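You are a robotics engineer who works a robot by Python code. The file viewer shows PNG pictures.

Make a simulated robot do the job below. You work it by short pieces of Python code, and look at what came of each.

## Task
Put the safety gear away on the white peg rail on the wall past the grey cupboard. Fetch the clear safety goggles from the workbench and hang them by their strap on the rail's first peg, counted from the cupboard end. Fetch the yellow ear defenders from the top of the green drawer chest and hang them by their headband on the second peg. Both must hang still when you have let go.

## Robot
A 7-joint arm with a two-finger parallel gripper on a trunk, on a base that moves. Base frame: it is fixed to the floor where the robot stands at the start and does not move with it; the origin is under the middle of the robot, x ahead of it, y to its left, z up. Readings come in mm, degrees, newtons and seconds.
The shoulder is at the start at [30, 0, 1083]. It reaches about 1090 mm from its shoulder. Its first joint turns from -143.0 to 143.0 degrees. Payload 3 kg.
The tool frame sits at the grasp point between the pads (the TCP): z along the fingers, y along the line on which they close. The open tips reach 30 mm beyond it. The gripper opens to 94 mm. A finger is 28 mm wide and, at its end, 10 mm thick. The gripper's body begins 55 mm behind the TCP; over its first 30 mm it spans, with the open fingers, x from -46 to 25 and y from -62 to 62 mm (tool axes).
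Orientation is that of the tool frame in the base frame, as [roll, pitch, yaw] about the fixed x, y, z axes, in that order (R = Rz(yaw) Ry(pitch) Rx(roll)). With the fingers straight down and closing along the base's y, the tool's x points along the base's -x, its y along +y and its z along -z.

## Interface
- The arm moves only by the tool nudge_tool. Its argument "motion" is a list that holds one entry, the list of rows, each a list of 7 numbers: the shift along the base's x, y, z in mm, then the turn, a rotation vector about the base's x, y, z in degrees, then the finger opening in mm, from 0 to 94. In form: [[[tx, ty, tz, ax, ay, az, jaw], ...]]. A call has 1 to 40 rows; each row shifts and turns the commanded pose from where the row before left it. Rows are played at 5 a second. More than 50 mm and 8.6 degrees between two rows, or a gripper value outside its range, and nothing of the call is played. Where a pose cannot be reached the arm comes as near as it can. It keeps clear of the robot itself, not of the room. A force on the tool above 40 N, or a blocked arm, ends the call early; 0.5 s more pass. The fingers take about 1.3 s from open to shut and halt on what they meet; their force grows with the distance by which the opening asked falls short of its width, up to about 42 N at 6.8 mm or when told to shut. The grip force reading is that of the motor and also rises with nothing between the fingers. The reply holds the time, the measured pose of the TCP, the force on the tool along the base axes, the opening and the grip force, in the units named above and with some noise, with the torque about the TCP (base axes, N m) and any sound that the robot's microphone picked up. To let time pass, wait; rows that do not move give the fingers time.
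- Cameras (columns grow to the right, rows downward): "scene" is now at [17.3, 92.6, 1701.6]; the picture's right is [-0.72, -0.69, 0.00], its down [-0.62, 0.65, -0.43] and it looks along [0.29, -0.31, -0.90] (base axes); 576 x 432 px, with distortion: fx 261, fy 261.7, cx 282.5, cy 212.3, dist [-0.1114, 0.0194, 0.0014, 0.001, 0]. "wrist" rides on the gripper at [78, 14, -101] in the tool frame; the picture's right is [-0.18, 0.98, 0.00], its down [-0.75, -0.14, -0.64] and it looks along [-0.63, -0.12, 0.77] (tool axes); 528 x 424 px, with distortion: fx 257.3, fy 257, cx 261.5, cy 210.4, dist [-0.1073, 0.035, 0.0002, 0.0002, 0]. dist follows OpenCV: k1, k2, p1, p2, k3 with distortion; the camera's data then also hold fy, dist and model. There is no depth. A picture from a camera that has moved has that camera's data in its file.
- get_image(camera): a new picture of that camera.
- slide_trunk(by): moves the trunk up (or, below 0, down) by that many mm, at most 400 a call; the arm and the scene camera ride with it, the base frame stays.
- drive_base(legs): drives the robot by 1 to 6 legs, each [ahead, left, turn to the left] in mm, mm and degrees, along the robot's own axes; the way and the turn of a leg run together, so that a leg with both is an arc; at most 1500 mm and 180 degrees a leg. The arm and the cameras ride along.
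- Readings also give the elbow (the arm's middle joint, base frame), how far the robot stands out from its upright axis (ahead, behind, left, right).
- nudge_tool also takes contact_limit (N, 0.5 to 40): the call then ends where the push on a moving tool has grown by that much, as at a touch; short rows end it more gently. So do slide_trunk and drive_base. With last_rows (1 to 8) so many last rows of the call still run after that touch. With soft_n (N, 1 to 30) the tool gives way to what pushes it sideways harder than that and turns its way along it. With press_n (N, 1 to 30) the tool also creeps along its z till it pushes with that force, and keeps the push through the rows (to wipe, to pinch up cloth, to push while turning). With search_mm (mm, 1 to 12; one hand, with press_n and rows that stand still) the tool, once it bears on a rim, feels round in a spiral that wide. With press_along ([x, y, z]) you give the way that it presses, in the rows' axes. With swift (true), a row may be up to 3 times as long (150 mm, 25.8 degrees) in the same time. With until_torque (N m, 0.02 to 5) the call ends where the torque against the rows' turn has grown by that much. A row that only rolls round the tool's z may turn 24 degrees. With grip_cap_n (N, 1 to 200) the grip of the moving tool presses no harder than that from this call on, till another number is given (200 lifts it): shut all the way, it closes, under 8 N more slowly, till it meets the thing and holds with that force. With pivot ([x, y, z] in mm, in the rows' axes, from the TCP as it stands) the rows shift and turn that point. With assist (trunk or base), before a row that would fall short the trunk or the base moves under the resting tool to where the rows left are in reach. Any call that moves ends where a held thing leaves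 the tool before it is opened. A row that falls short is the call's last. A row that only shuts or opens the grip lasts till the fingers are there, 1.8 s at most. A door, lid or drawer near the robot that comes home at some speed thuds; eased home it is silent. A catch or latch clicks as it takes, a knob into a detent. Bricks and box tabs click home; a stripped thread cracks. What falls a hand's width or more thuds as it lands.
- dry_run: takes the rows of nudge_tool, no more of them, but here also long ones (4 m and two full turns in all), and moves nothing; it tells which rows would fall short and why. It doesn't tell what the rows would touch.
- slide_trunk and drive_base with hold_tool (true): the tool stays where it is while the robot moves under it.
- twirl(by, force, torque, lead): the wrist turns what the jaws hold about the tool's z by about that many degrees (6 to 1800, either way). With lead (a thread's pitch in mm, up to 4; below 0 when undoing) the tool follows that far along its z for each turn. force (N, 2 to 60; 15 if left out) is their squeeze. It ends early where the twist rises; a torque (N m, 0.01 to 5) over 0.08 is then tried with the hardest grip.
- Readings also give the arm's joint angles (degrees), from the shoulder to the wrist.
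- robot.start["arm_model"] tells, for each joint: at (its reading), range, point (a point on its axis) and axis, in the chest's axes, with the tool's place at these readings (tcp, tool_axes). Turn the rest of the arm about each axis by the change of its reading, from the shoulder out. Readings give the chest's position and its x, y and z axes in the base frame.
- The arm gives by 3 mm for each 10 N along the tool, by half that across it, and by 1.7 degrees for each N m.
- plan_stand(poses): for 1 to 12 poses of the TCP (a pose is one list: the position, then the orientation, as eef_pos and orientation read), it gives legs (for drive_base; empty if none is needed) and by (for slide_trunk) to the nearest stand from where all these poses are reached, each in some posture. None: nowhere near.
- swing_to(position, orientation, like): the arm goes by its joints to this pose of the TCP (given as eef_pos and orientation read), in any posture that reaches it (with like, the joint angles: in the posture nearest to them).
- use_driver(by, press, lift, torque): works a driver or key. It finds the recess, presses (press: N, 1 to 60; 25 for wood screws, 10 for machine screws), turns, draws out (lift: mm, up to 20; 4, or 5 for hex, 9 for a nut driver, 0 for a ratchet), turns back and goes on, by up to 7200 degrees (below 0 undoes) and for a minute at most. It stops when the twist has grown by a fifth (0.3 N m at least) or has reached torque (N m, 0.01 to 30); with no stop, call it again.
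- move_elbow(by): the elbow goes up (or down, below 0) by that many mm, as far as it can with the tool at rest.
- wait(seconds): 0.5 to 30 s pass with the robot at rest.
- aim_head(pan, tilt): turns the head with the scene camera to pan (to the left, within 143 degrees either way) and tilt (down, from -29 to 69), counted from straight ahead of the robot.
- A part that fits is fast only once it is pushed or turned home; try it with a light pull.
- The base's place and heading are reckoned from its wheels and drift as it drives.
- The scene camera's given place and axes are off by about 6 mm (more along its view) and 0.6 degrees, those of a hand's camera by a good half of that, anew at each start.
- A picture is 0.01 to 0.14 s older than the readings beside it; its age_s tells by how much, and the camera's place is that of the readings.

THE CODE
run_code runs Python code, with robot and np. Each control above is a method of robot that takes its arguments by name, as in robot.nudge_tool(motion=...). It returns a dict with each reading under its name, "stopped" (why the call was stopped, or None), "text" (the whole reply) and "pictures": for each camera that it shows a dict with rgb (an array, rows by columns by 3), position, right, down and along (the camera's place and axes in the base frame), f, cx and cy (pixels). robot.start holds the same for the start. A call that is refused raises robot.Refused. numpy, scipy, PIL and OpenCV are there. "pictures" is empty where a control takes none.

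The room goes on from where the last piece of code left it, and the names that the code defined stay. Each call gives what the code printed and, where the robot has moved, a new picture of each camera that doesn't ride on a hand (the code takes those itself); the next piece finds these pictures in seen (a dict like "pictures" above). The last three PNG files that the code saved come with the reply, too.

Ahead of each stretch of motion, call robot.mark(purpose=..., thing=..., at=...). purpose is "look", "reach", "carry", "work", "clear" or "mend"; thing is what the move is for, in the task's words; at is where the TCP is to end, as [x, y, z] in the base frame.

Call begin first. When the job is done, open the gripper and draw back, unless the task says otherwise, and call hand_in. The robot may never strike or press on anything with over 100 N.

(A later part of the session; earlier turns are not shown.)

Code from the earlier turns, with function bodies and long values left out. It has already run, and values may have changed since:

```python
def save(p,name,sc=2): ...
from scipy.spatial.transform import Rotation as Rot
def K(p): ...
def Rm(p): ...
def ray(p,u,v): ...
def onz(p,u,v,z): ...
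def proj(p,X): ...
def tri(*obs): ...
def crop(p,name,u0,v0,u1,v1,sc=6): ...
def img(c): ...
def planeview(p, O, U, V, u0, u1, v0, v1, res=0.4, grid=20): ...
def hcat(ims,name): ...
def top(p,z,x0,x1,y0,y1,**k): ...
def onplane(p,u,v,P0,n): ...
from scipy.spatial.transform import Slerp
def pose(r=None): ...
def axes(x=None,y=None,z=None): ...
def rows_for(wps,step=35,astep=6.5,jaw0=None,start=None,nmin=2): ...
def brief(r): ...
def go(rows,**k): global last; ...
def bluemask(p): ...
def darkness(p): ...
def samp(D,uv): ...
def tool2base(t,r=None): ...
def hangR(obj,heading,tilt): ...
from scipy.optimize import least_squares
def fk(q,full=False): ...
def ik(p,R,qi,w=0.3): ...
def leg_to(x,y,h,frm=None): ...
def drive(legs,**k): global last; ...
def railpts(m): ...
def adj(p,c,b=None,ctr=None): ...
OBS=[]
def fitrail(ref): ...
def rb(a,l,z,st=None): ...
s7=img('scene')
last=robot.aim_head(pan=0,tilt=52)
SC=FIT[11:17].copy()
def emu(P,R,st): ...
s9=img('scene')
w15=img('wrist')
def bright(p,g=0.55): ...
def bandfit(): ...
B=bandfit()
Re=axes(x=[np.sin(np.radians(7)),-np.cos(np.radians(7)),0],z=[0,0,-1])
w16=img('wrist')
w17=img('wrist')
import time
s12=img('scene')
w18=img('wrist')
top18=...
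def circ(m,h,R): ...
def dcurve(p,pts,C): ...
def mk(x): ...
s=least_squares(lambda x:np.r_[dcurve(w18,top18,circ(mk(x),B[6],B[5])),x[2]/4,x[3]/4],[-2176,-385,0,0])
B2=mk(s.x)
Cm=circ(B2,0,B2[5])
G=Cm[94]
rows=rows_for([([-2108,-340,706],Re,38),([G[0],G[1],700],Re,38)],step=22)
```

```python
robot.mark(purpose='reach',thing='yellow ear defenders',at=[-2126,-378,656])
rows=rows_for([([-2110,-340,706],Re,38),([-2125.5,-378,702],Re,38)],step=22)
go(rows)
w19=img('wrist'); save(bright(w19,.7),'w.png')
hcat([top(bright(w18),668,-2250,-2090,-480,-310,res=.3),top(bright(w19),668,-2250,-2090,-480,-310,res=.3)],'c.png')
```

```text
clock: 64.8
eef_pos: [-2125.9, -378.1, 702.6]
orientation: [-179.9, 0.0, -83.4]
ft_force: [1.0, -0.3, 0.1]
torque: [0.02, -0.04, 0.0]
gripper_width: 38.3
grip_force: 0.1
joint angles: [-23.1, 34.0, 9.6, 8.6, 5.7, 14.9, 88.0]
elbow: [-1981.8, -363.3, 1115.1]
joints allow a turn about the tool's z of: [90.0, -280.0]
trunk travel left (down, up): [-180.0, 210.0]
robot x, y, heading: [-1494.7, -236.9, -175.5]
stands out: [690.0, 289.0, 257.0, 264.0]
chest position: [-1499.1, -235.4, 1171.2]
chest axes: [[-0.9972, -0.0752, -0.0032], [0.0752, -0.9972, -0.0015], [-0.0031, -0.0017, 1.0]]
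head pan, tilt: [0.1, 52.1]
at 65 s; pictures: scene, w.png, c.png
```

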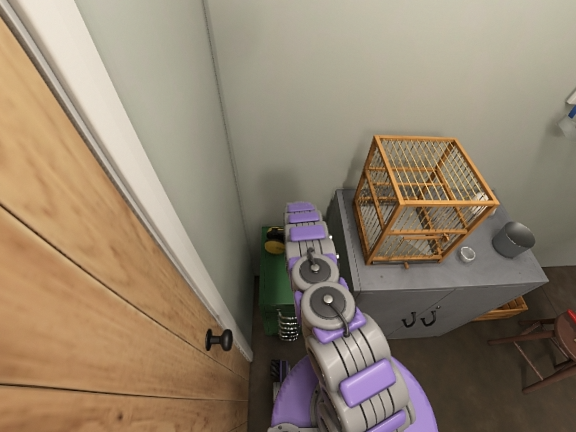

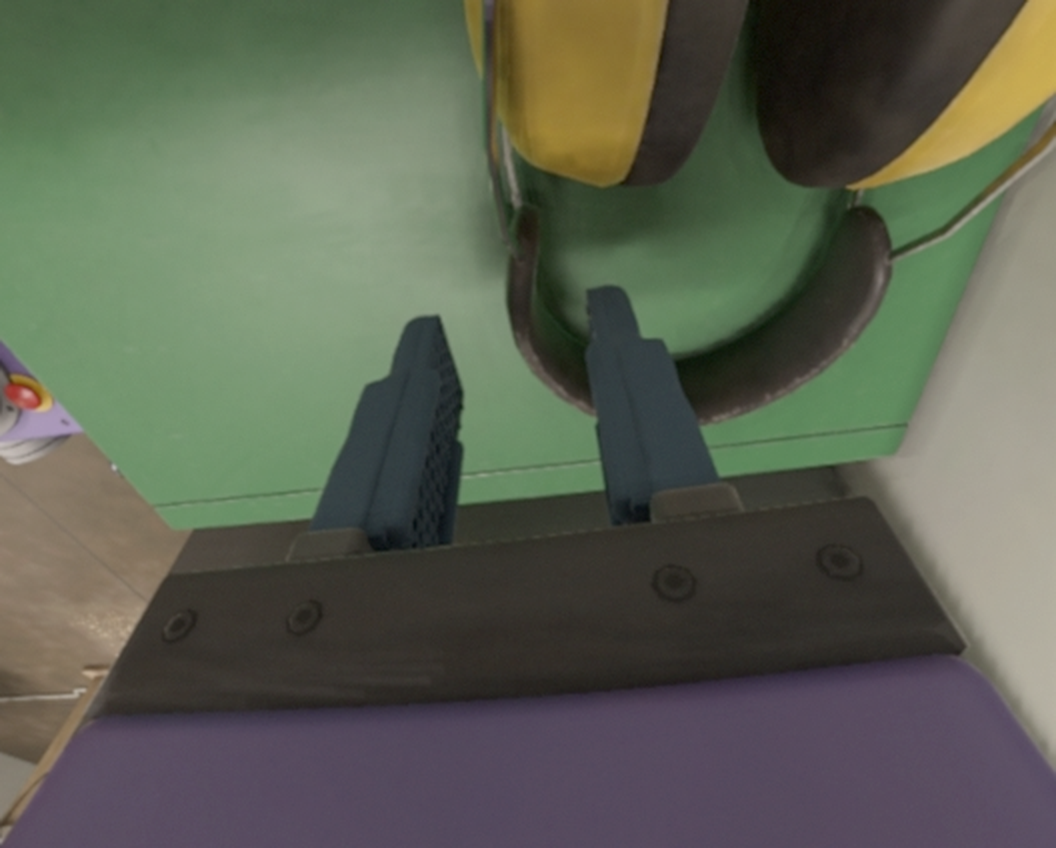

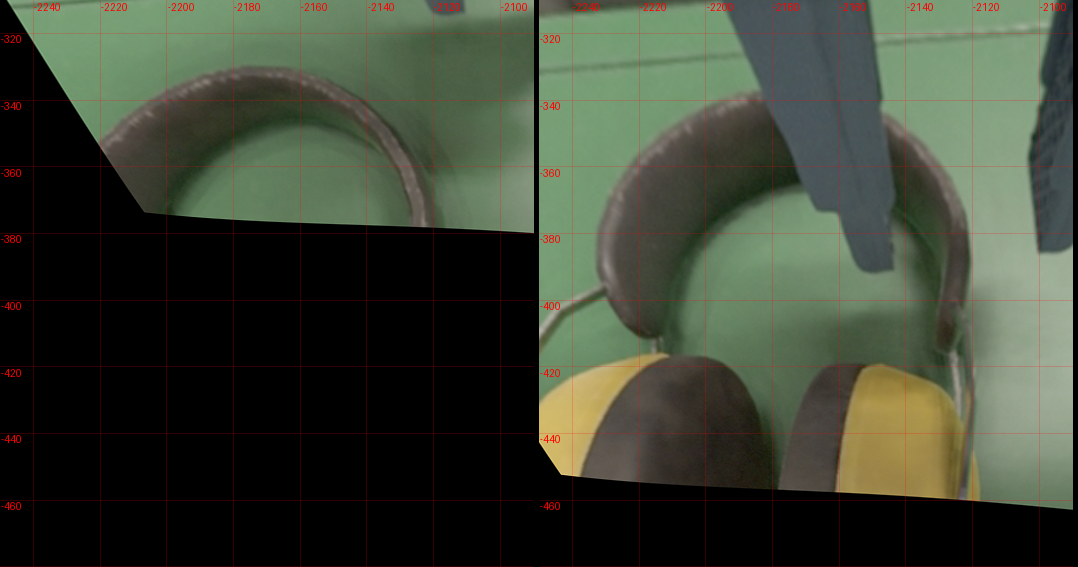

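```python
top19=[(258.5,132),(257.5,148),(259,163),(264,177),(273,190),(286,201),(356,209),(375,203),(395,192),(414,177),(429,160),(439,142),(441,130)]
bot19=[(270,148),(277,160),(288,171),(342,179),(362,174),(382,162),(400,145),(413,126)]
bot18=[(358,58),(374,69),(395,76),(418,72),(445,60),(472,41),(497,18)]
def f(m):
    T=circ(m,m[6],m[5]);Bo=circ(m,-m[6],m[5]-1.5)
    return np.r_[dcurve(w18,top18,T),dcurve(w19,top19,T),dcurve(w18,bot18,Bo)*.5,dcurve(w19,bot19,Bo)*.5,m[4]/1.5,m[8]/3]
s=least_squares(f,B2);B3=s.x;print(B3,np.sqrt(np.mean(s.fun**2)));print(np.sqrt(np.diag(np.linalg.inv(s.jac.T@s.jac))))
Cm=circ(B3,0,B3[5]);print('grasp',Cm[94],'tangent',Cm[84]-Cm[104],'apex',Cm[260],'low',circ(B3,-B3[6],B3[5])[260])
print('chest FR',tri((w18,68,216),(w19,86,265.5)),tri((w15,103,162),(w19,86,265.5)),'BR',tri((w15,465,145.5),(w19,450,228)))
```

```text
[-2174.2   -387.89   658.56   -15.25     5.04    49.93    15.25     1.16
     6.79] 1.2024778253657704
[0.54 0.67 1.47 1.3  0.68 0.57 0.45 0.02 2.27]
grasp [-2126.    -375.89   652.41] tangent [ 2.31 -9.45  2.53] apex [-2181.46  -332.62   643.38] low [-2182.3   -336.76   628.72]
chest FR (array([-1906.56,  -236.26,   624.45]), [array([ 0.7, -0.1]), array([-0.6,  0.1])]) (array([-1909.55,  -237.98,   625.76]), [array([-0.4, -0.2]), array([0.4, 0.1])]) BR (array([-2309.77,  -269.87,   623.71]), [array([0.2, 0.1]), array([-0.3, -0.1])])
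at 65 s; pictures: none, as the robot has not moved
```

```python
Re=axes(x=[np.sin(np.radians(8)),-np.cos(np.radians(8)),0],z=[0,0,-1])
go(rows_for([([-2126,-377,654],Re,30)],jaw0=38,step=16),contact_limit=6)
w20=img('wrist'); save(bright(w20,.7),'w.png')
```

```text
clock: 67.4
eef_pos: [-2125.8, -375.6, 655.6]
orientation: [-179.7, -0.4, -82.1]
ft_force: [0.6, 0.2, 0.6]
torque: [0.01, -0.01, 0.0]
gripper_width: 30.0
grip_force: 0.1
joint angles: [-18.2, 37.0, 6.1, 5.7, 6.6, 15.6, 88.6]
elbow: [-1977.4, -354.4, 1063.9]
joints allow a turn about the tool's z of: [80.0, -270.0]
trunk travel left (down, up): [-180.0, 210.0]
robot x, y, heading: [-1494.7, -236.9, -175.5]
stands out: [693.0, 289.0, 257.0, 264.0]
chest position: [-1499.2, -235.1, 1170.8]
chest axes: [[-0.9972, -0.0752, -0.0033], [0.0752, -0.9972, -0.0013], [-0.0032, -0.0015, 1.0]]
head pan, tilt: [0.1, 52.1]
at 67 s; pictures: scene, w.png
```

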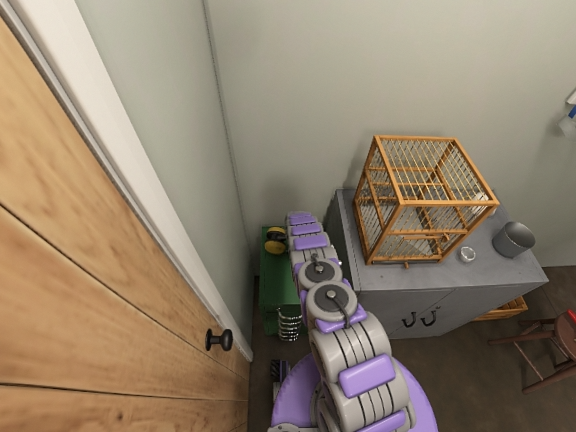

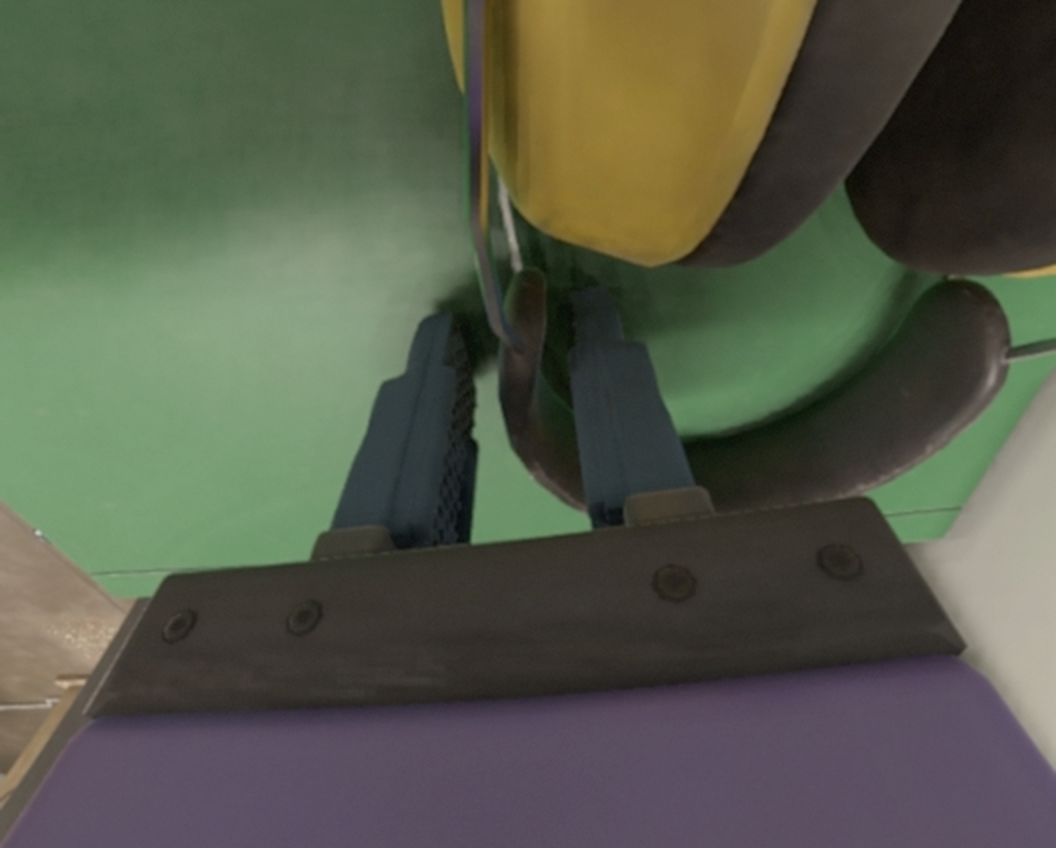

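```python
go([[0,0,0,0,0,0,0]])
w21=img('wrist'); save(bright(w21,.7),'w.png')
```

```text
clock: 68.0
eef_pos: [-2125.1, -376.4, 656.3]
orientation: [-179.8, -0.4, -82.1]
ft_force: [-0.1, 0.1, 0.4]
mean force: [0.02, -0.21, 0.51]
torque: [-0.12, 0.07, 0.02]
gripper_width: 12.8
grip_force: 41.9
joint angles: [-18.2, 36.9, 6.1, 5.9, 6.6, 15.4, 88.5]
elbow: [-1978.2, -354.3, 1065.3]
joints allow a turn about the tool's z of: [80.0, -270.0]
trunk travel left (down, up): [-180.0, 210.0]
robot x, y, heading: [-1494.7, -236.9, -175.5]
stands out: [692.0, 289.0, 257.0, 264.0]
chest position: [-1499.0, -235.2, 1170.8]
chest axes: [[-0.9972, -0.0752, -0.0031], [0.0752, -0.9972, -0.0014], [-0.003, -0.0016, 1.0]]
head pan, tilt: [0.1, 52.1]
at 68 s; pictures: scene, w.png
```

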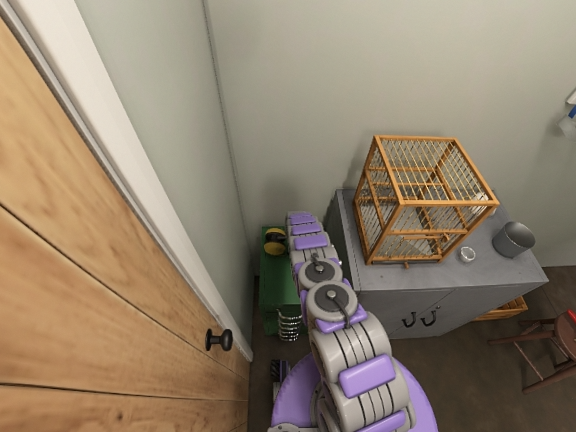

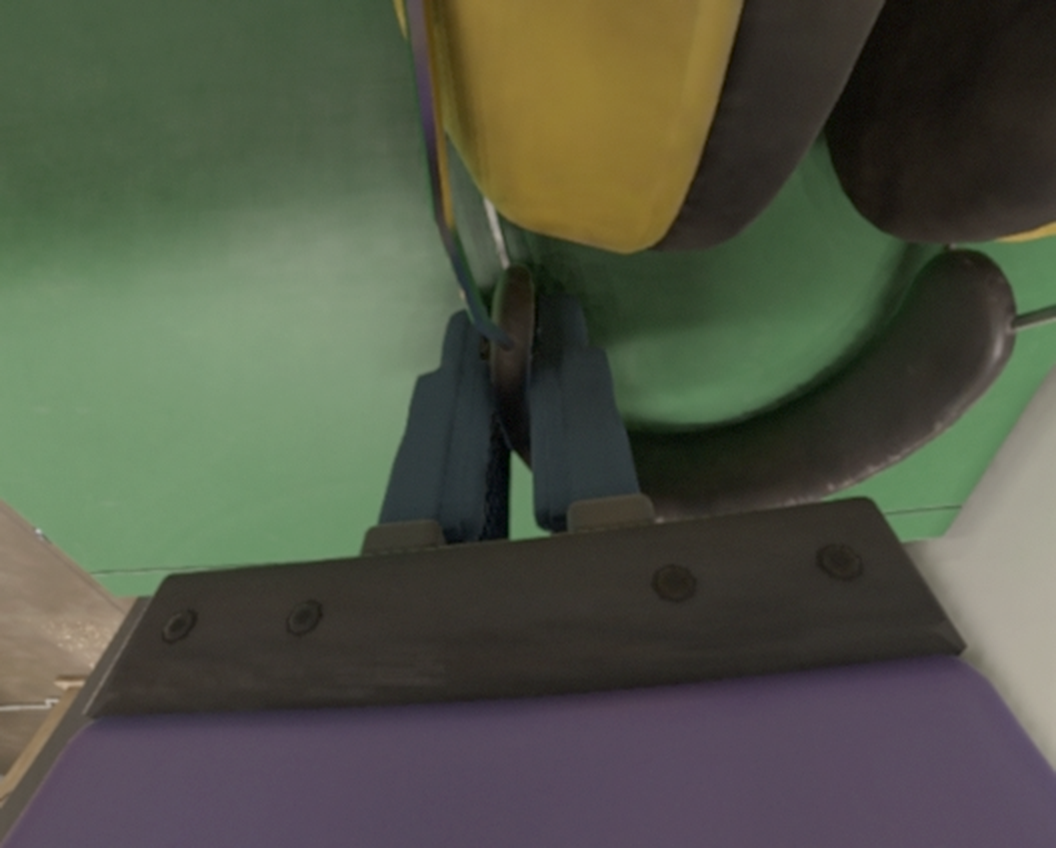

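```python
pE,RE=pose()
robot.mark(purpose='carry',thing='yellow ear defenders',at=[-2100,-372,780])
go(rows_for([([-2122,-376,700],RE,0),([-2100,-372,780],RE,0)],step=24))
w22=img('wrist'); save(bright(w22,.7),'w.png')
```

```text
clock: 70.0
eef_pos: [-2099.4, -371.8, 779.8]
orientation: [-179.8, 0.1, -81.9]
ft_force: [0.0, 1.3, -2.8]
torque: [0.17, -0.12, -0.01]
gripper_width: 12.7
grip_force: 42.1
joint angles: [-21.2, 28.0, 9.7, 14.8, -3.4, 12.2, 90.8]
elbow: [-1980.0, -354.0, 1209.9]
joints allow a turn about the tool's z of: [100.0, -290.0]
trunk travel left (down, up): [-180.0, 210.0]
robot x, y, heading: [-1494.7, -236.9, -175.5]
stands out: [667.0, 289.0, 257.0, 264.0]
chest position: [-1499.2, -235.4, 1170.8]
chest axes: [[-0.9972, -0.0752, -0.0032], [0.0752, -0.9972, -0.0015], [-0.0031, -0.0018, 1.0]]
head pan, tilt: [0.1, 52.1]
at 70 s; pictures: scene, w.png
```

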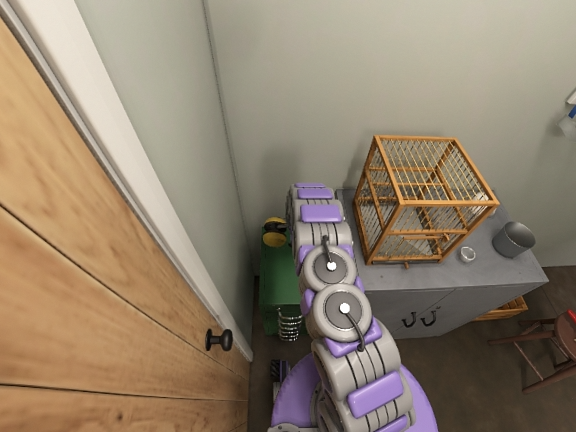

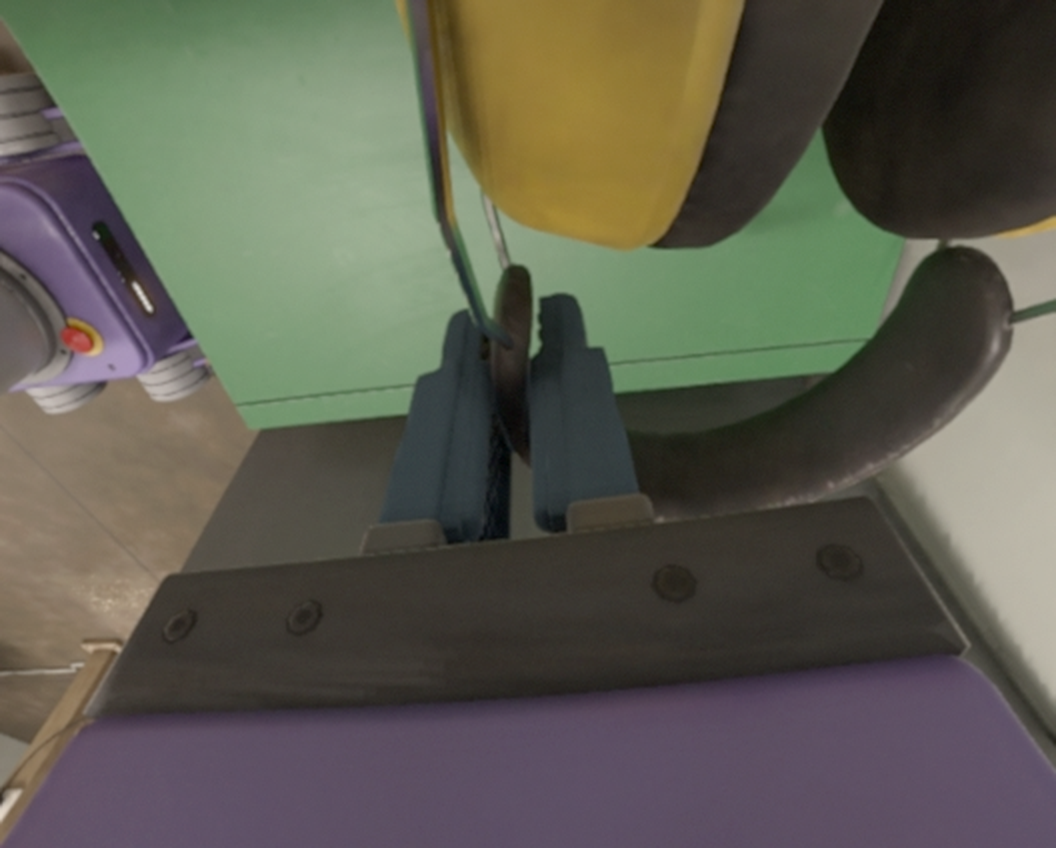

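```python
F19={'fj':(445.5,128),'nj':(258,125),'ct':(303,92.5),'ft':(427,94),'fw':(427.5,103),'nt':(263.5,103),'fk':(472,117)}
F20={'fj':(503.5,177),'nj':(259,173),'ct':(325.5,132.5),'ft':(468,137),'fw':(476,139.5),'nt':(265,133.5)}
F22={'fj':(505.5,158.5),'nj':(255,170.5),'ct':(315.5,124),'fw':(472,123),'nt':(257.5,132)}
X3={}
for k in F20:
    X3[k],e=tri((w19,*F19[k]),(w20,*F20[k]));print(k,X3[k],e)
pN,RN=pose()
def toolcam(p,pp,RR): # camera in tool frame
    Ri=RR.inv();return {**p,'position':Ri.apply(np.array(p['position'])-pp),'right':Ri.apply(p['right']),'down':Ri.apply(p['down']),'along':Ri.apply(p['along'])}
wt=toolcam(w22,pN,RN)
ks_=list(F22)
X0=[]
for k in ks_:
    d=ray(w20,*F20[k]);o=np.array(w20['position']);X0.append(RE.inv().apply(o+d*((X3[k]-o)@d)-pE))
X0=np.array(X0)
s=least_squares(lambda x:np.r_[(proj(wt,Rot.from_rotvec(x[:3],degrees=True).apply(X0)+x[3:])-np.array([F22[k] for k in ks_])).ravel(),x[3:]/2,x[:2]/3],np.zeros(6));print(s.x,s.fun)
dR=Rot.from_rotvec(s.x[:3],degrees=True);dt=s.x[3:]
Ro=Rot.from_euler('z',-2.2,degrees=True)*Rot.from_euler('x',-15,degrees=True)
c0=np.array([-2176.5,-387.5,656])
def totool(P): return dR.apply(RE.inv().apply(P-pE))+dt
ear=dict(A=dR.apply(RE.inv().apply(Ro.apply([0,1,0]))),N=dR.apply(RE.inv().apply(Ro.apply([0,0,1]))),L=dR.apply(RE.inv().apply(Ro.apply([1,0,0]))),c=totool(c0),apex=totool(c0+Ro.apply([0,54,0])),cups=totool(c0+Ro.apply([0,-80,0])))
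print(ear)
Rh2=hangR(ear,0,0);print(Rh2.as_matrix(),{k:Rh2.apply(ear[k]) for k in('c','apex','cups')})
```

```text
fj [-2231.76  -395.42   666.2 ] [array([-0.9,  1. ]), array([ 1.5, -1.2])]
nj [-2125.22  -407.9    679.06] [array([-0.1,  0. ]), array([ 0.1, -0. ])]
ct [-2147.1   -422.21   679.24] [array([-0.5,  0.4]), array([ 0.7, -0.4])]
ft [-2225.56  -406.98   645.87] [array([-4.1,  4.3]), array([ 6. , -4.9])]
fw [-2230.3   -402.84   643.99] [array([-0.7,  0.9]), array([ 1., -1.])]
nt [-2127.86  -408.85   646.85] [array([-0.6,  0.1]), array([ 0.8, -0.1])]
[ 1.83 -0.99 -3.77 -0.5   0.62 -1.89] [-1.19 -0.47 -1.6  -0.23  0.75  0.15  1.07 -0.05  1.15  0.44 -0.25  0.31
 -0.94  0.61 -0.33]
{'A': array([-0.97, -0.11,  0.23]), 'N': array([-0.23, -0.  , -0.97]), 'L': array([ 0.11, -0.99, -0.02]), 'c': array([ 6.84, 52.66,  0.02]), 'apex': array([-45.33,  46.55,  12.54]), 'cups': array([ 84.14,  61.71, -18.51])}
[[ 0.23  0.    0.97]
 [-0.11  0.99  0.02]
 [-0.97 -0.11  0.23]] {'c': array([  1.72,  51.57, -12.56]), 'apex': array([ 1.72, 51.57, 41.44]), 'cups': array([  1.72,  51.57, -92.56])}
at 70 s; pictures: none, as the robot has not moved
```

```python
hd=last['robot x, y, heading'][2]
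Rc2=hangR(ear,hd,0)
rows=rows_for([(rb(545,60,1130),RN,0),(rb(650,-30,1475),Rc2,0)])
print(len(rows),robot.dry_run(motion=[rows])['text'])
cloud=np.array([ear['cups']+a*ear['A']+l*ear['L']+n*ear['N'] for a in(-52,52) for l in(-68,68) for n in(-42,42)]+[ear['apex']+8*ear['A'],[100,14,-101]])
p,R=pose();Zi=Rot.from_euler('z',-hd,degrees=True);o=rb(0,0,0)
for i,r_ in enumerate(rows):
    p=p+r_[:3];R=Rot.from_rotvec(r_[3:6],degrees=True)*R
    Q=Zi.apply(p+R.apply(cloud)-o)
    if i%3==0 or i==len(rows)-1: print(i,Zi.apply(p-o).round(),Q.min(0).round(),Q.max(0).round())
for n_,P in dict(wall=[-1729,-580,0],back=[-2325,-300,0],cage=[-1969,-117,1245],cage2=[-2249,-143,1245],cup=[-1864,-175,900]).items(): print(n_,Zi.apply(np.array(P)-o).round())
s9a=adj(s9,SC);print('stool legs',onz(s9a,488,343,0),onz(s9a,522.5,391.5,0))
```

```text
33 would fall short: row 30, 31, 32, 33 (row 30: joint 5 at its end (1 is at the shoulder); short by 6.0 mm and 2.0 degrees; another posture of the arm reaches the last pose; with assist the robot looks for a place from which the rows are in reach)
0 [609.  86. 795.] [594.  36. 759.] [737. 238. 896.]
3 [583.  80. 901.] [568.  30. 864.] [ 710.  232. 1002.]
6 [ 560.   73. 1006.] [545.  23. 969.] [ 688.  224. 1106.]
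9 [ 547.   65. 1095.] [ 532.   14. 1059.] [ 675.  216. 1196.]
12 [ 545.   55. 1166.] [ 518.    8. 1127.] [ 665.  208. 1255.]
15 [ 547.   44. 1232.] [ 490.    8. 1171.] [ 662.  214. 1296.]
18 [ 554.   32. 1294.] [ 474.   11. 1200.] [ 659.  219. 1357.]
21 [ 565.   20. 1351.] [ 471.   17. 1229.] [ 658.  211. 1402.]
24 [ 582.    6. 1399.] [ 480.    4. 1258.] [ 659.  190. 1455.]
27 [ 605.   -8. 1439.] [ 506.  -19. 1288.] [ 668.  155. 1496.]
30 [ 635.  -23. 1467.] [ 552.  -39. 1319.] [ 684.  110. 1520.]
32 [ 650.  -30. 1475.] [ 575.  -46. 1330.] [ 694.   90. 1524.]
wall [260. 324.   0.]
back [833.  -2.   0.]
cage [ 463. -157. 1245.]
cage2 [ 745. -153. 1245.]
cup [363. -91. 900.]
stool legs [-1903.9    923.78     0.  ] [-1628.36  1052.87     0.  ]
at 70 s; pictures: scene
```

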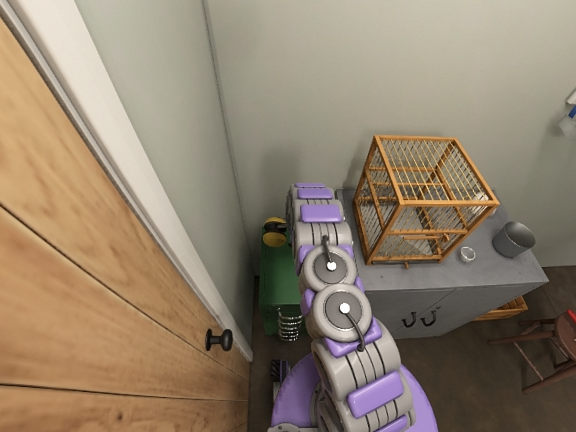

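```python
def pitchpath(R0,R1,hd,n):
    ax=Rot.from_euler('z',hd,degrees=True).apply([0,-1,0])
    z1=R1.apply([0,0,1]);ang=np.degrees(np.arccos(-z1[2]))
    R1d=Rot.from_rotvec(-ax*ang,degrees=True)*R1
    sl=Slerp([0,1],Rot.concatenate([R0,R1d]))
    return lambda s,t=None:Rot.from_rotvec(ax*ang*s,degrees=True)*sl(s if t is None else t)
pp=pitchpath(RN,Rc2,hd,0)
cands={}
for name,(l_end,a_end,z_end) in dict(a=(-30,650,1475),b=(0,650,1475),c=(30,650,1475),d=(-60,650,1475),e=(-30,620,1480)).items():
    w=[(rb(555,60,1080),pp(0,.15),0)]
    for s_,z in((.25,1200),(.5,1310),(.75,1405),(1,z_end)):
        w.append((rb(555+(a_end-555)*s_,60+(l_end-60)*s_,z),pp(s_,min(1,.15+s_*.85)),0))
    rows=rows_for(w);cands[name]=rows
    t=robot.dry_run(motion=[rows])['text']
    dd=rb(650+130,-165,1400)-rb(a_end,l_end,z_end)
    t2=robot.dry_run(motion=[rows+[list(dd)+[0,0,0,0]]])['text']
    print(name,len(rows),t[:130],'|',t2[:130])
```

```text
a 31 every row is in reach | every row is in reach
b 31 every row is in reach | every row is in reach
c 31 every row is in reach | every row is in reach
d 31 every row is in reach | every row is in reach
e 31 every row is in reach | every row is in reach
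at 70 s; pictures: scene
```

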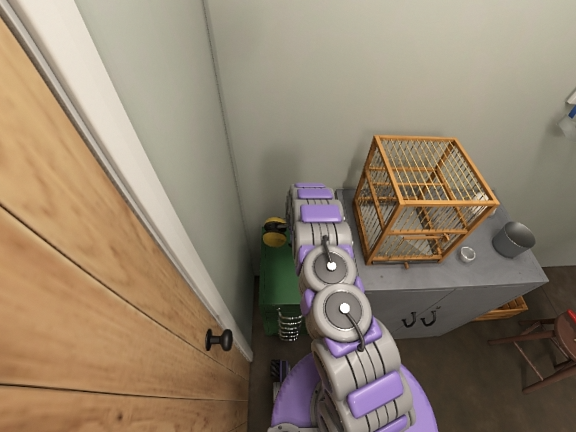

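```python
rows=cands['a']
p,R=pose();mx=[]
for i,r_ in enumerate(rows):
    p=p+r_[:3];R=Rot.from_rotvec(r_[3:6],degrees=True)*R
    Q=Zi.apply(p+R.apply(cloud)-o);mx.append(np.r_[Q[:,0].max(),Q[:,1].min(),Q[:,1].max()])
mx=np.array(mx);print(mx[:,0].max(),mx[:,1].min(),mx[:,2].max())
assert mx[:,0].max()<770 and mx[:,1].min()>-90 and mx[:,2].max()<270
robot.mark(purpose='carry',thing='yellow ear defenders',at=list(rb(650,-30,1475)))
go(rows)
w23=img('wrist'); save(bright(w23,.8),'w.png')
```

```text
734.4169944982916 -46.43430333149447 237.4190288612258
clock: 76.6
eef_pos: [-2145.8, -256.7, 1473.5]
orientation: [-28.0, 75.3, 157.4]
ft_force: [-0.3, 0.8, -2.8]
torque: [0.13, 0.02, -0.02]
gripper_width: 12.9
grip_force: 41.7
joint angles: [14.6, 2.0, -29.4, 31.8, 8.7, -20.5, 47.1]
elbow: [-1743.5, -360.3, 1497.5]
joints allow a turn about the tool's z of: [230.0, -230.0]
trunk travel left (down, up): [-180.0, 210.0]
robot x, y, heading: [-1494.7, -236.9, -175.5]
stands out: [683.0, 290.0, 257.0, 264.0]
chest position: [-1497.4, -235.8, 1172.3]
chest axes: [[-0.9972, -0.0752, -0.002], [0.0752, -0.9972, -0.0009], [-0.002, -0.0011, 1.0]]
head pan, tilt: [0.1, 52.1]
at 77 s; pictures: scene, w.png
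```

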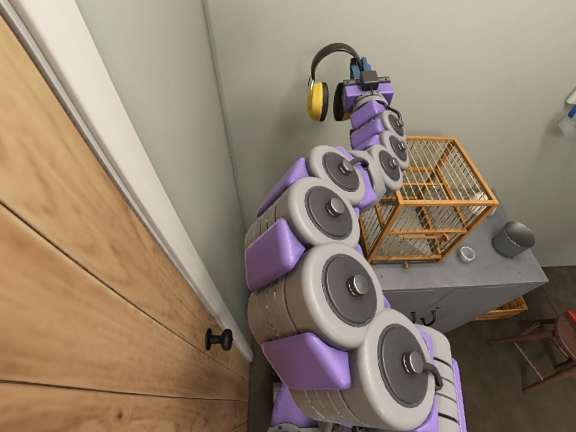

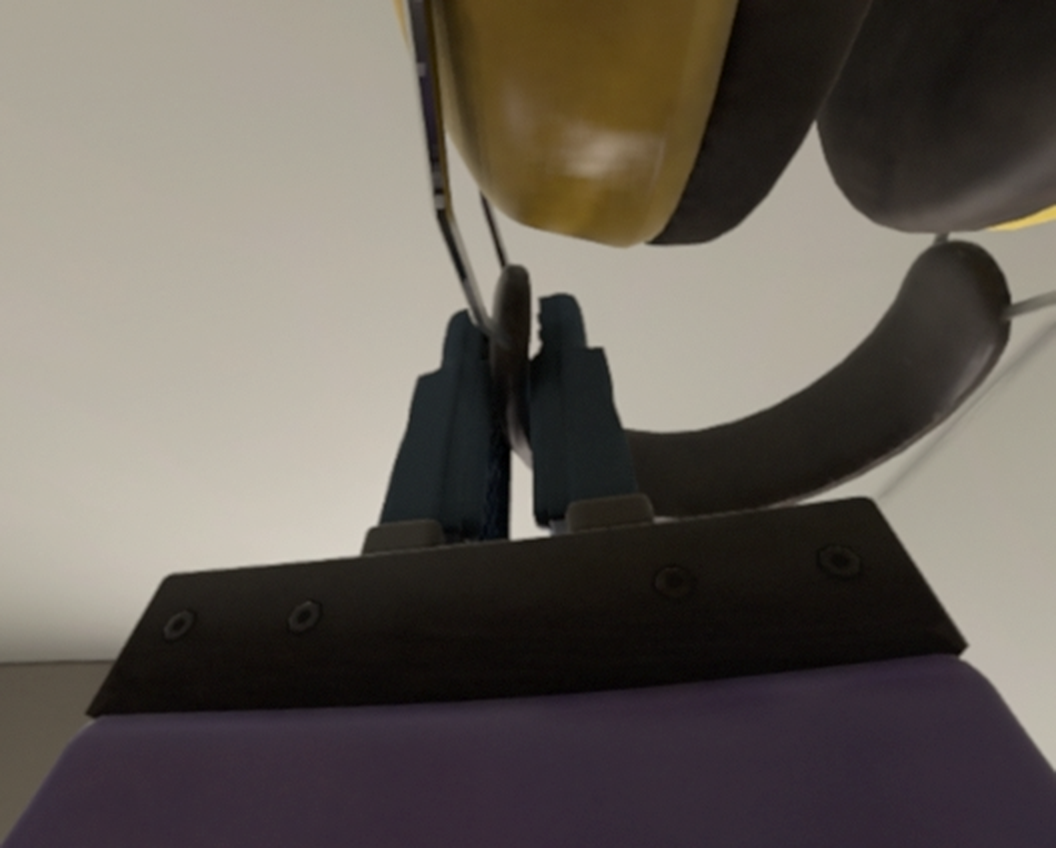

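```python
st=(-1520,700,184.7)
robot.mark(purpose='carry',thing='yellow ear defenders',at=list(rb(650,-30,1475,st)))
last=robot.aim_head(pan=0,tilt=30)
drive([leg_to(*st)])
s13=img('scene'); save(s13,'s.png'); w24=img('wrist'); save(bright(w24,.8),'w.png'); crop(s13,'a.png',260,130,460,270,6)
```

```text
clock: 83.0
eef_pos: [-2169.0, 698.0, 1475.0]
orientation: [-27.7, 75.4, 157.8]
ft_force: [0.4, -0.6, -2.5]
torque: [0.11, -0.01, 0.03]
gripper_width: 12.9
grip_force: 42.2
joint angles: [14.5, 2.0, -29.4, 31.8, 8.7, -20.5, 47.1]
elbow: [-1765.3, 595.3, 1495.9]
trunk travel left (down, up): [-180.0, 210.0]
robot x, y, heading: [-1516.7, 722.1, -175.7]
stands out: [684.0, 290.0, 261.0, 271.0]
chest position: [-1519.7, 720.7, 1173.5]
chest axes: [[-0.997, -0.0771, -0.0022], [0.0771, -0.997, -0.0005], [-0.0021, -0.0007, 1.0]]
head pan, tilt: [0.1, 30.0]
at 83 s; pictures: scene, s.png, w.png, a.png
```

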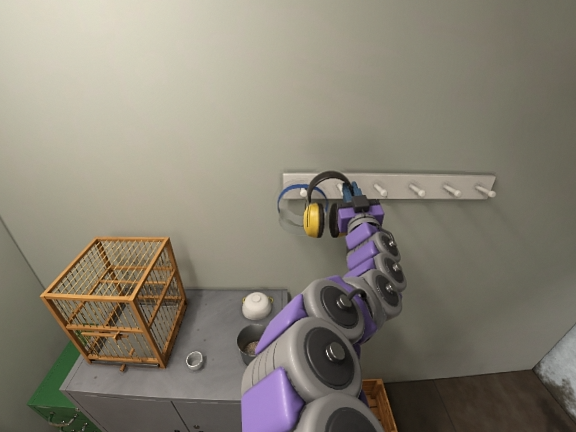

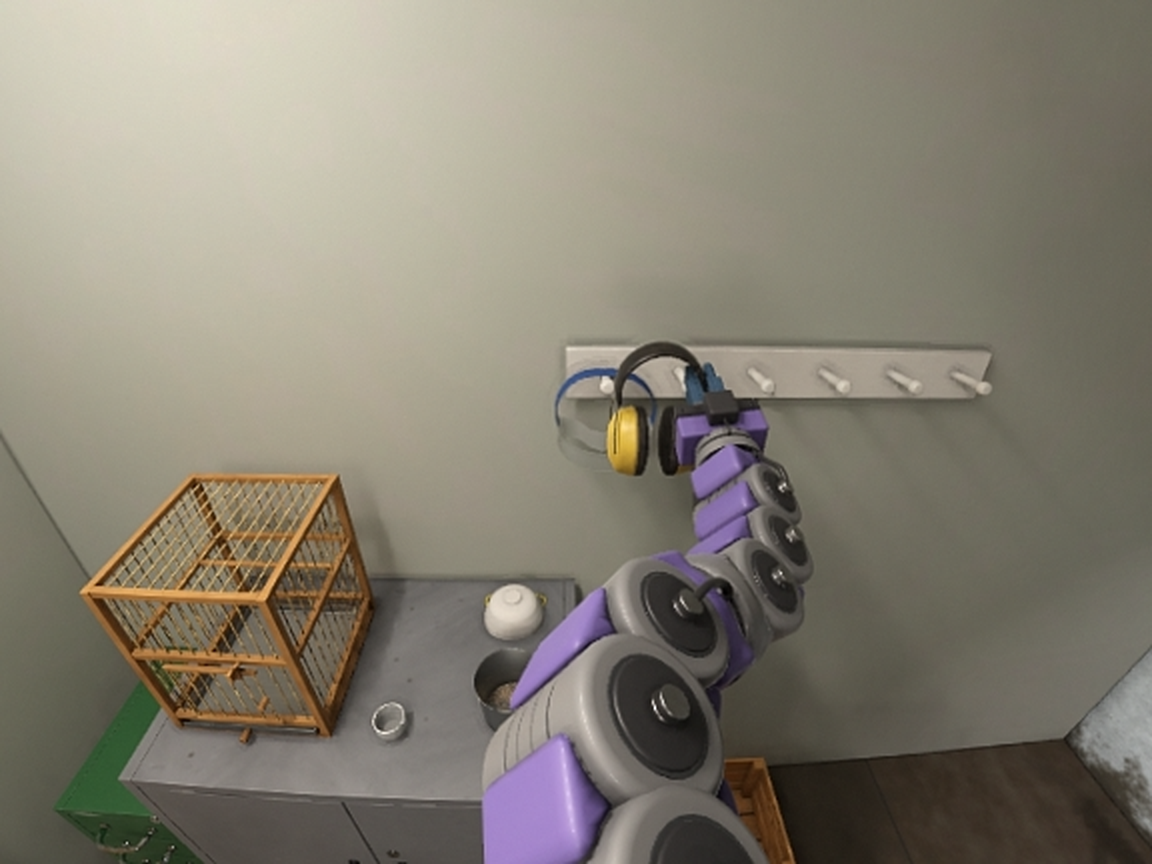

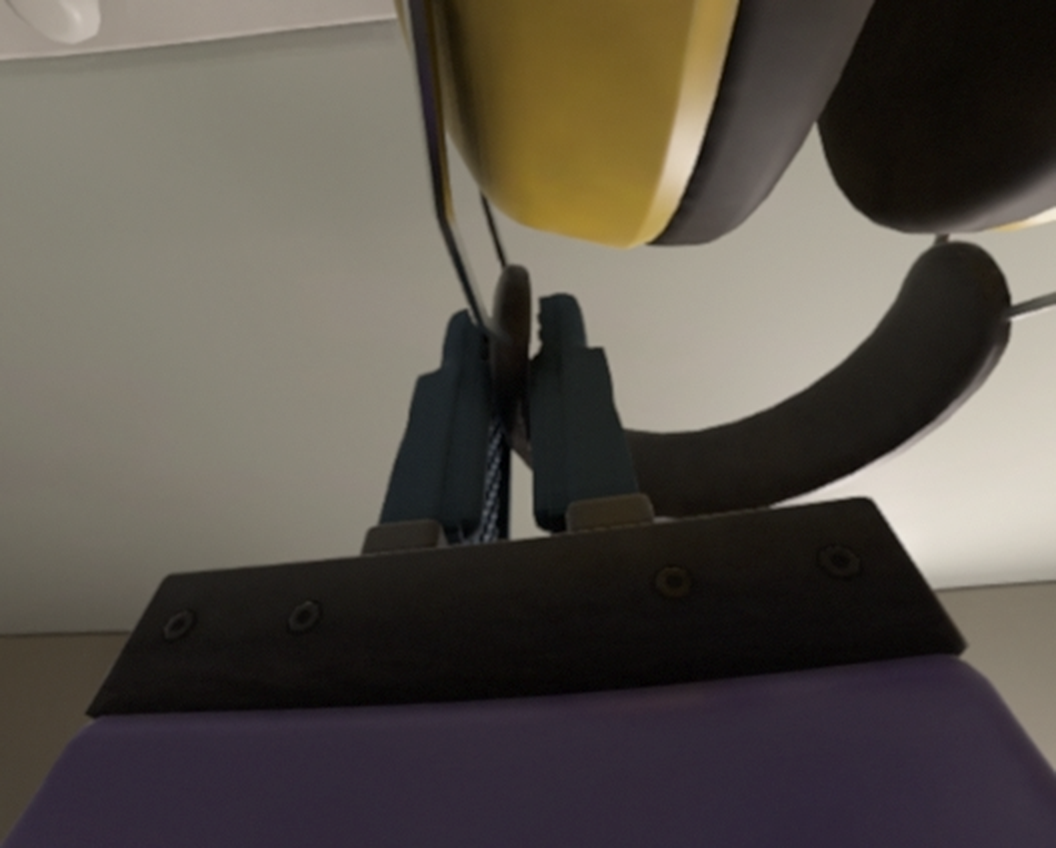

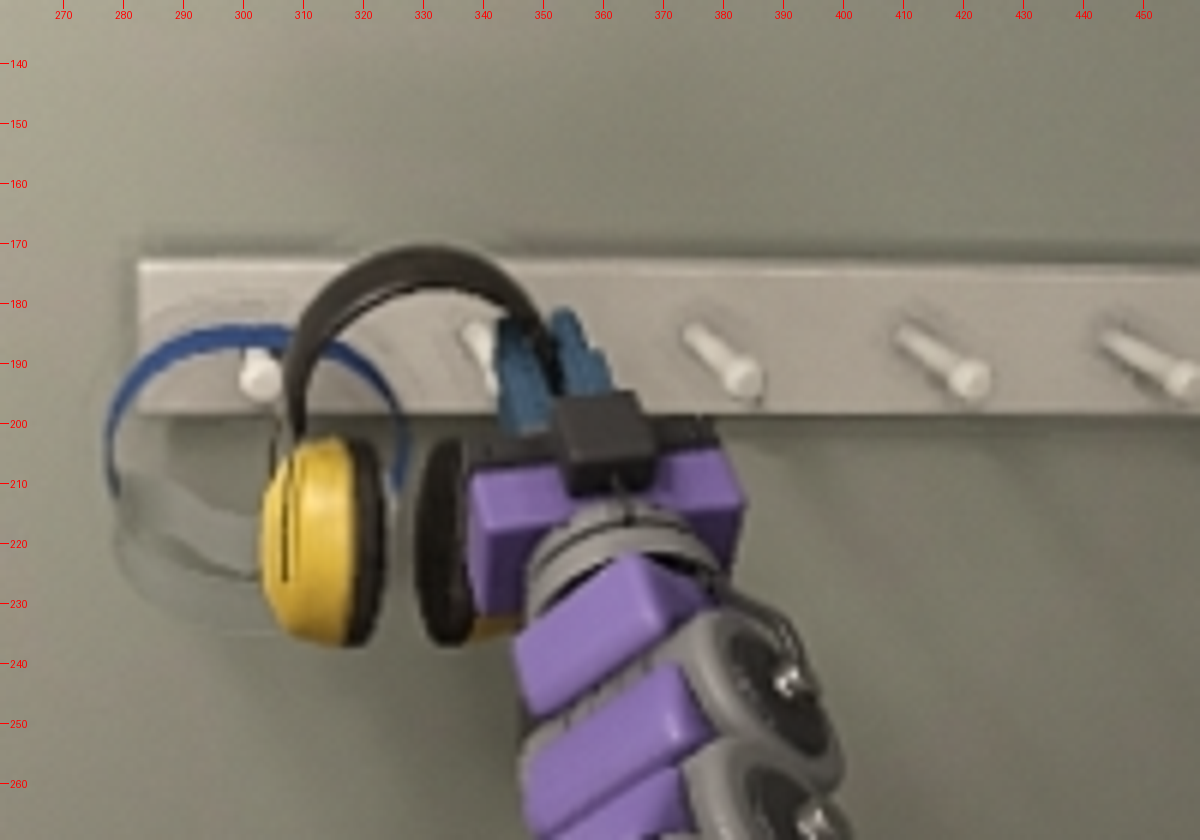

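```python
crop(s13,'a.png',400,160,510,215,9); crop(bright(w24,.8),'b.png',0,0,220,60,5)
hcat([planeview(adj(s7,SC),[-2318,582,0],[-.087,.996,0],[0,0,1],-110,150,1220,1450,res=.35),planeview(adj(s13,SC),tool2base(ear['apex'])*[1,1,0],[-.087,.996,0],[0,0,1],-100,110,1300,1550,res=.35)],'c.png')
```

```text
at 83 s; pictures: a.png, b.png, c.png
```

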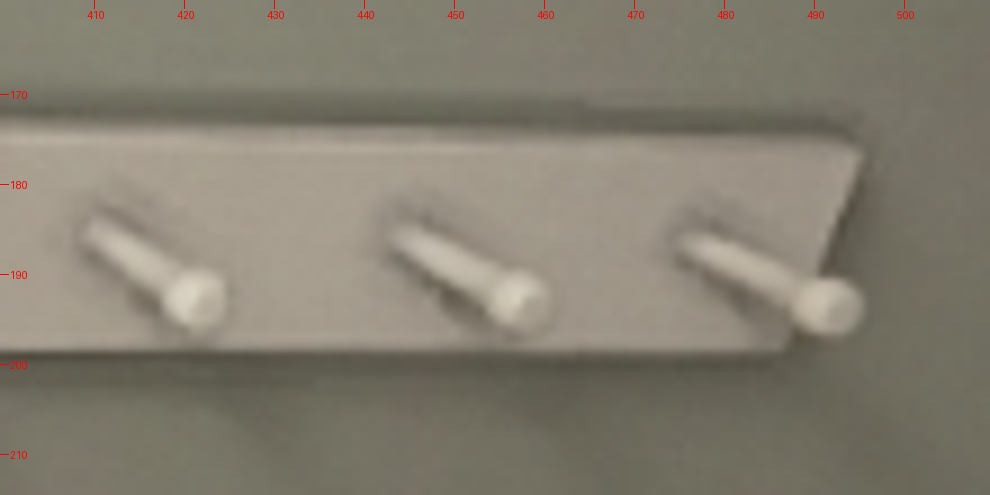

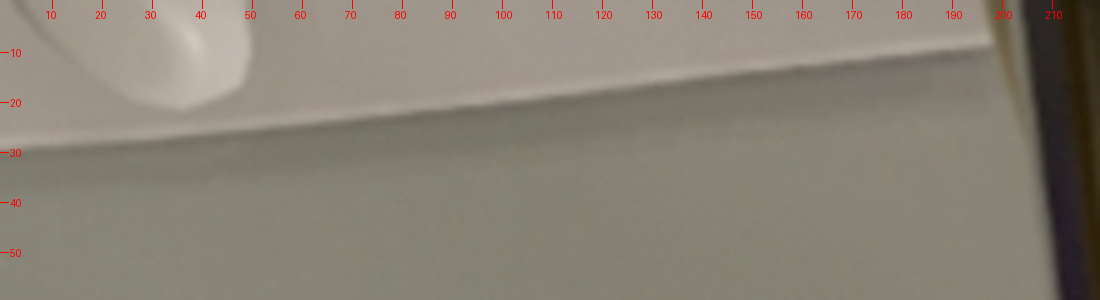

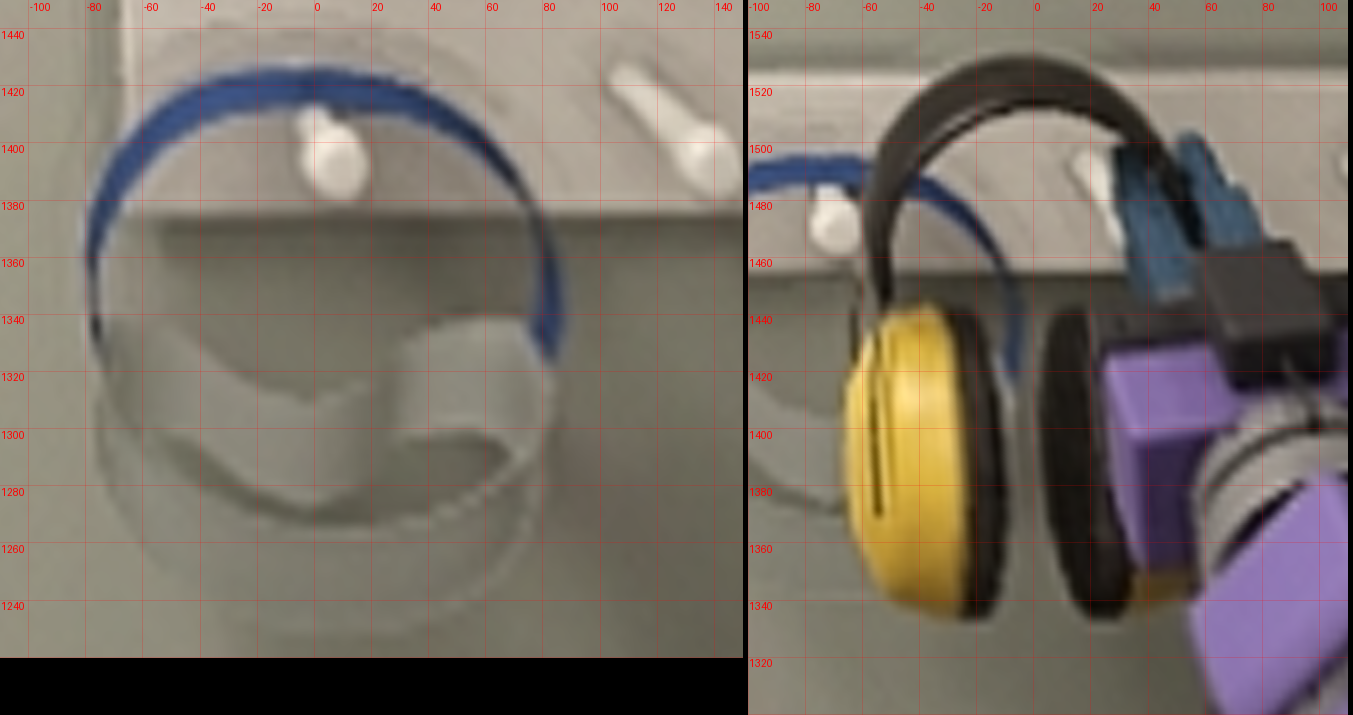

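```python
OBS.append((s13,0,2,{'k1':(303,192.5),'k3':(383.2,192.3),'k4':(421.3,192.7),'k5':(457.3,193),'k6':(491.7,193.5),'r2':(338.5,185),'r3':(375,185),'r4':(410.3,185.2),'r5':(444,185.7),'r6':(476,186.3),'TL':(282.7,173.3),'BL':(282.7,198.3),'TR':(495.3,176.3),'BR':(487,198.7)}))
STANDS={0:([-1237,555,0],[20,20,1.]),1:([-1541,646,0],[20,20,1.]),2:None}
FIT2=fitrail(2);RP2=railpts(FIT2[:11]);print({k:RP2[k] for k in('r1','k1','r2','k2','k3','k4')})
wa=adj(w24,FIT2[17:23])
print('k3',proj(wa,RP2['k3']),'k4',proj(wa,RP2['k4']))
E=RP2['TL']+np.linspace(0,1,400)[:,None]*(RP2['TR']-RP2['TL']);uv=proj(wa,E)
ok=(uv[:,0]>0)&(uv[:,0]<200)&(np.abs(uv[:,1])<100)&(np.arange(400)<260);print(uv[ok][::12])
sa=adj(s13,FIT2[11:17])
print('tips',proj(sa,tool2base([-14,6.5,22])),proj(sa,tool2base([-14,-6.5,22])),proj(sa,tool2base([-14,-16.5,22])))
```

```text
rms 0.5253884214037139
[-2364.56   570.3   1400.93     5.2    125.9     77.1      6.66    62.22
    61.89    40.08    49.32    -3.36    -0.03   -10.86    -0.27    -0.15
    -0.14     0.08     0.24     2.97     0.22     0.14    -0.16     5.28
    -6.08    -0.04    -0.2     -4.62     0.2 ]
[3.58 2.16 2.13 0.26 0.64 0.72 0.22 0.49 1.44 0.68 0.47 2.51 2.47 3.7
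 0.15 0.15 0.1  1.85 1.85 2.74 0.09 0.09 0.09 2.93 4.54 0.22 1.8  3.74
 0.24]
{'r1': array([-2364.56,   570.3 ,  1400.93]), 'k1': array([-2288.29,   577.24,  1409.87]), 'r2': array([-2375.98,   695.69,  1400.93]), 'k2': array([-2299.71,   702.63,  1409.87]), 'k3': array([-2311.13,   828.02,  1409.87]), 'k4': array([-2322.55,   953.4 ,  1409.87])}
k3 [[34.49  3.14]] k4 [[-213.61  -13.19]]
[[198.87  12.25]
 [175.12  14.8 ]
 [151.73  17.48]
 [128.71  20.24]
 [106.04  22.99]
 [ 83.64  25.67]
 [ 61.38  28.16]
 [ 39.07  30.37]
 [ 16.45  32.19]]
tips [[346.96 182.39]] [[352.02 181.88]] [[355.9  181.49]]
at 83 s; pictures: none, as the robot has not moved
```

```python
yaw=np.radians(FIT2[3]);nn=np.array([np.cos(yaw),np.sin(yaw),0]);al=np.array([-np.sin(yaw),np.cos(yaw),0])
r2=RP2['r2']*[1,1,0]
Rh2=hangR(ear,180+FIT2[3],-3);off2=Rh2.apply(ear['apex'])
def tcp_for(d,l,z): return r2+nn*d+al*l+[0,0,z]-off2
rows=rows_for([(tcp_for(135,26,1456),Rh2,0)],step=25)
rest=[list(tcp_for(40,26,1455)-tcp_for(135,26,1456))+[0,0,0,0],list(tcp_for(40,0,1412)-tcp_for(40,26,1455))+[0,0,0,0]]
print(robot.dry_run(motion=[rows+rest])['text'])
robot.mark(purpose='carry',thing='yellow ear defenders',at=list(tcp_for(40,0,1413)))
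go(rows)
s14=img('scene'); w25=img('wrist'); save(bright(w25,.8),'w.png'); crop(s14,'a.png',260,140,420,270,7)
```

```text
every row is in reach
clock: 85.7
eef_pos: [-2243.9, 785.1, 1412.5]
orientation: [-32.1, 77.5, 153.8]
ft_force: [-0.4, -0.3, -2.7]
torque: [0.09, -0.04, 0.0]
gripper_width: 12.9
grip_force: 41.7
joint angles: [33.0, 6.7, -27.6, 27.5, 3.0, -22.0, 43.1]
elbow: [-1851.6, 684.2, 1471.1]
joints allow a turn about the tool's z of: [200.0, -220.0]
trunk travel left (down, up): [-180.0, 210.0]
robot x, y, heading: [-1516.7, 722.2, -175.7]
stands out: [751.0, 289.0, 261.0, 271.0]
chest position: [-1520.2, 721.1, 1173.6]
chest axes: [[-0.997, -0.0771, -0.0026], [0.0771, -0.997, -0.0002], [-0.0026, -0.0004, 1.0]]
head pan, tilt: [0.1, 30.0]
at 86 s; pictures: scene, w.png, a.png
```

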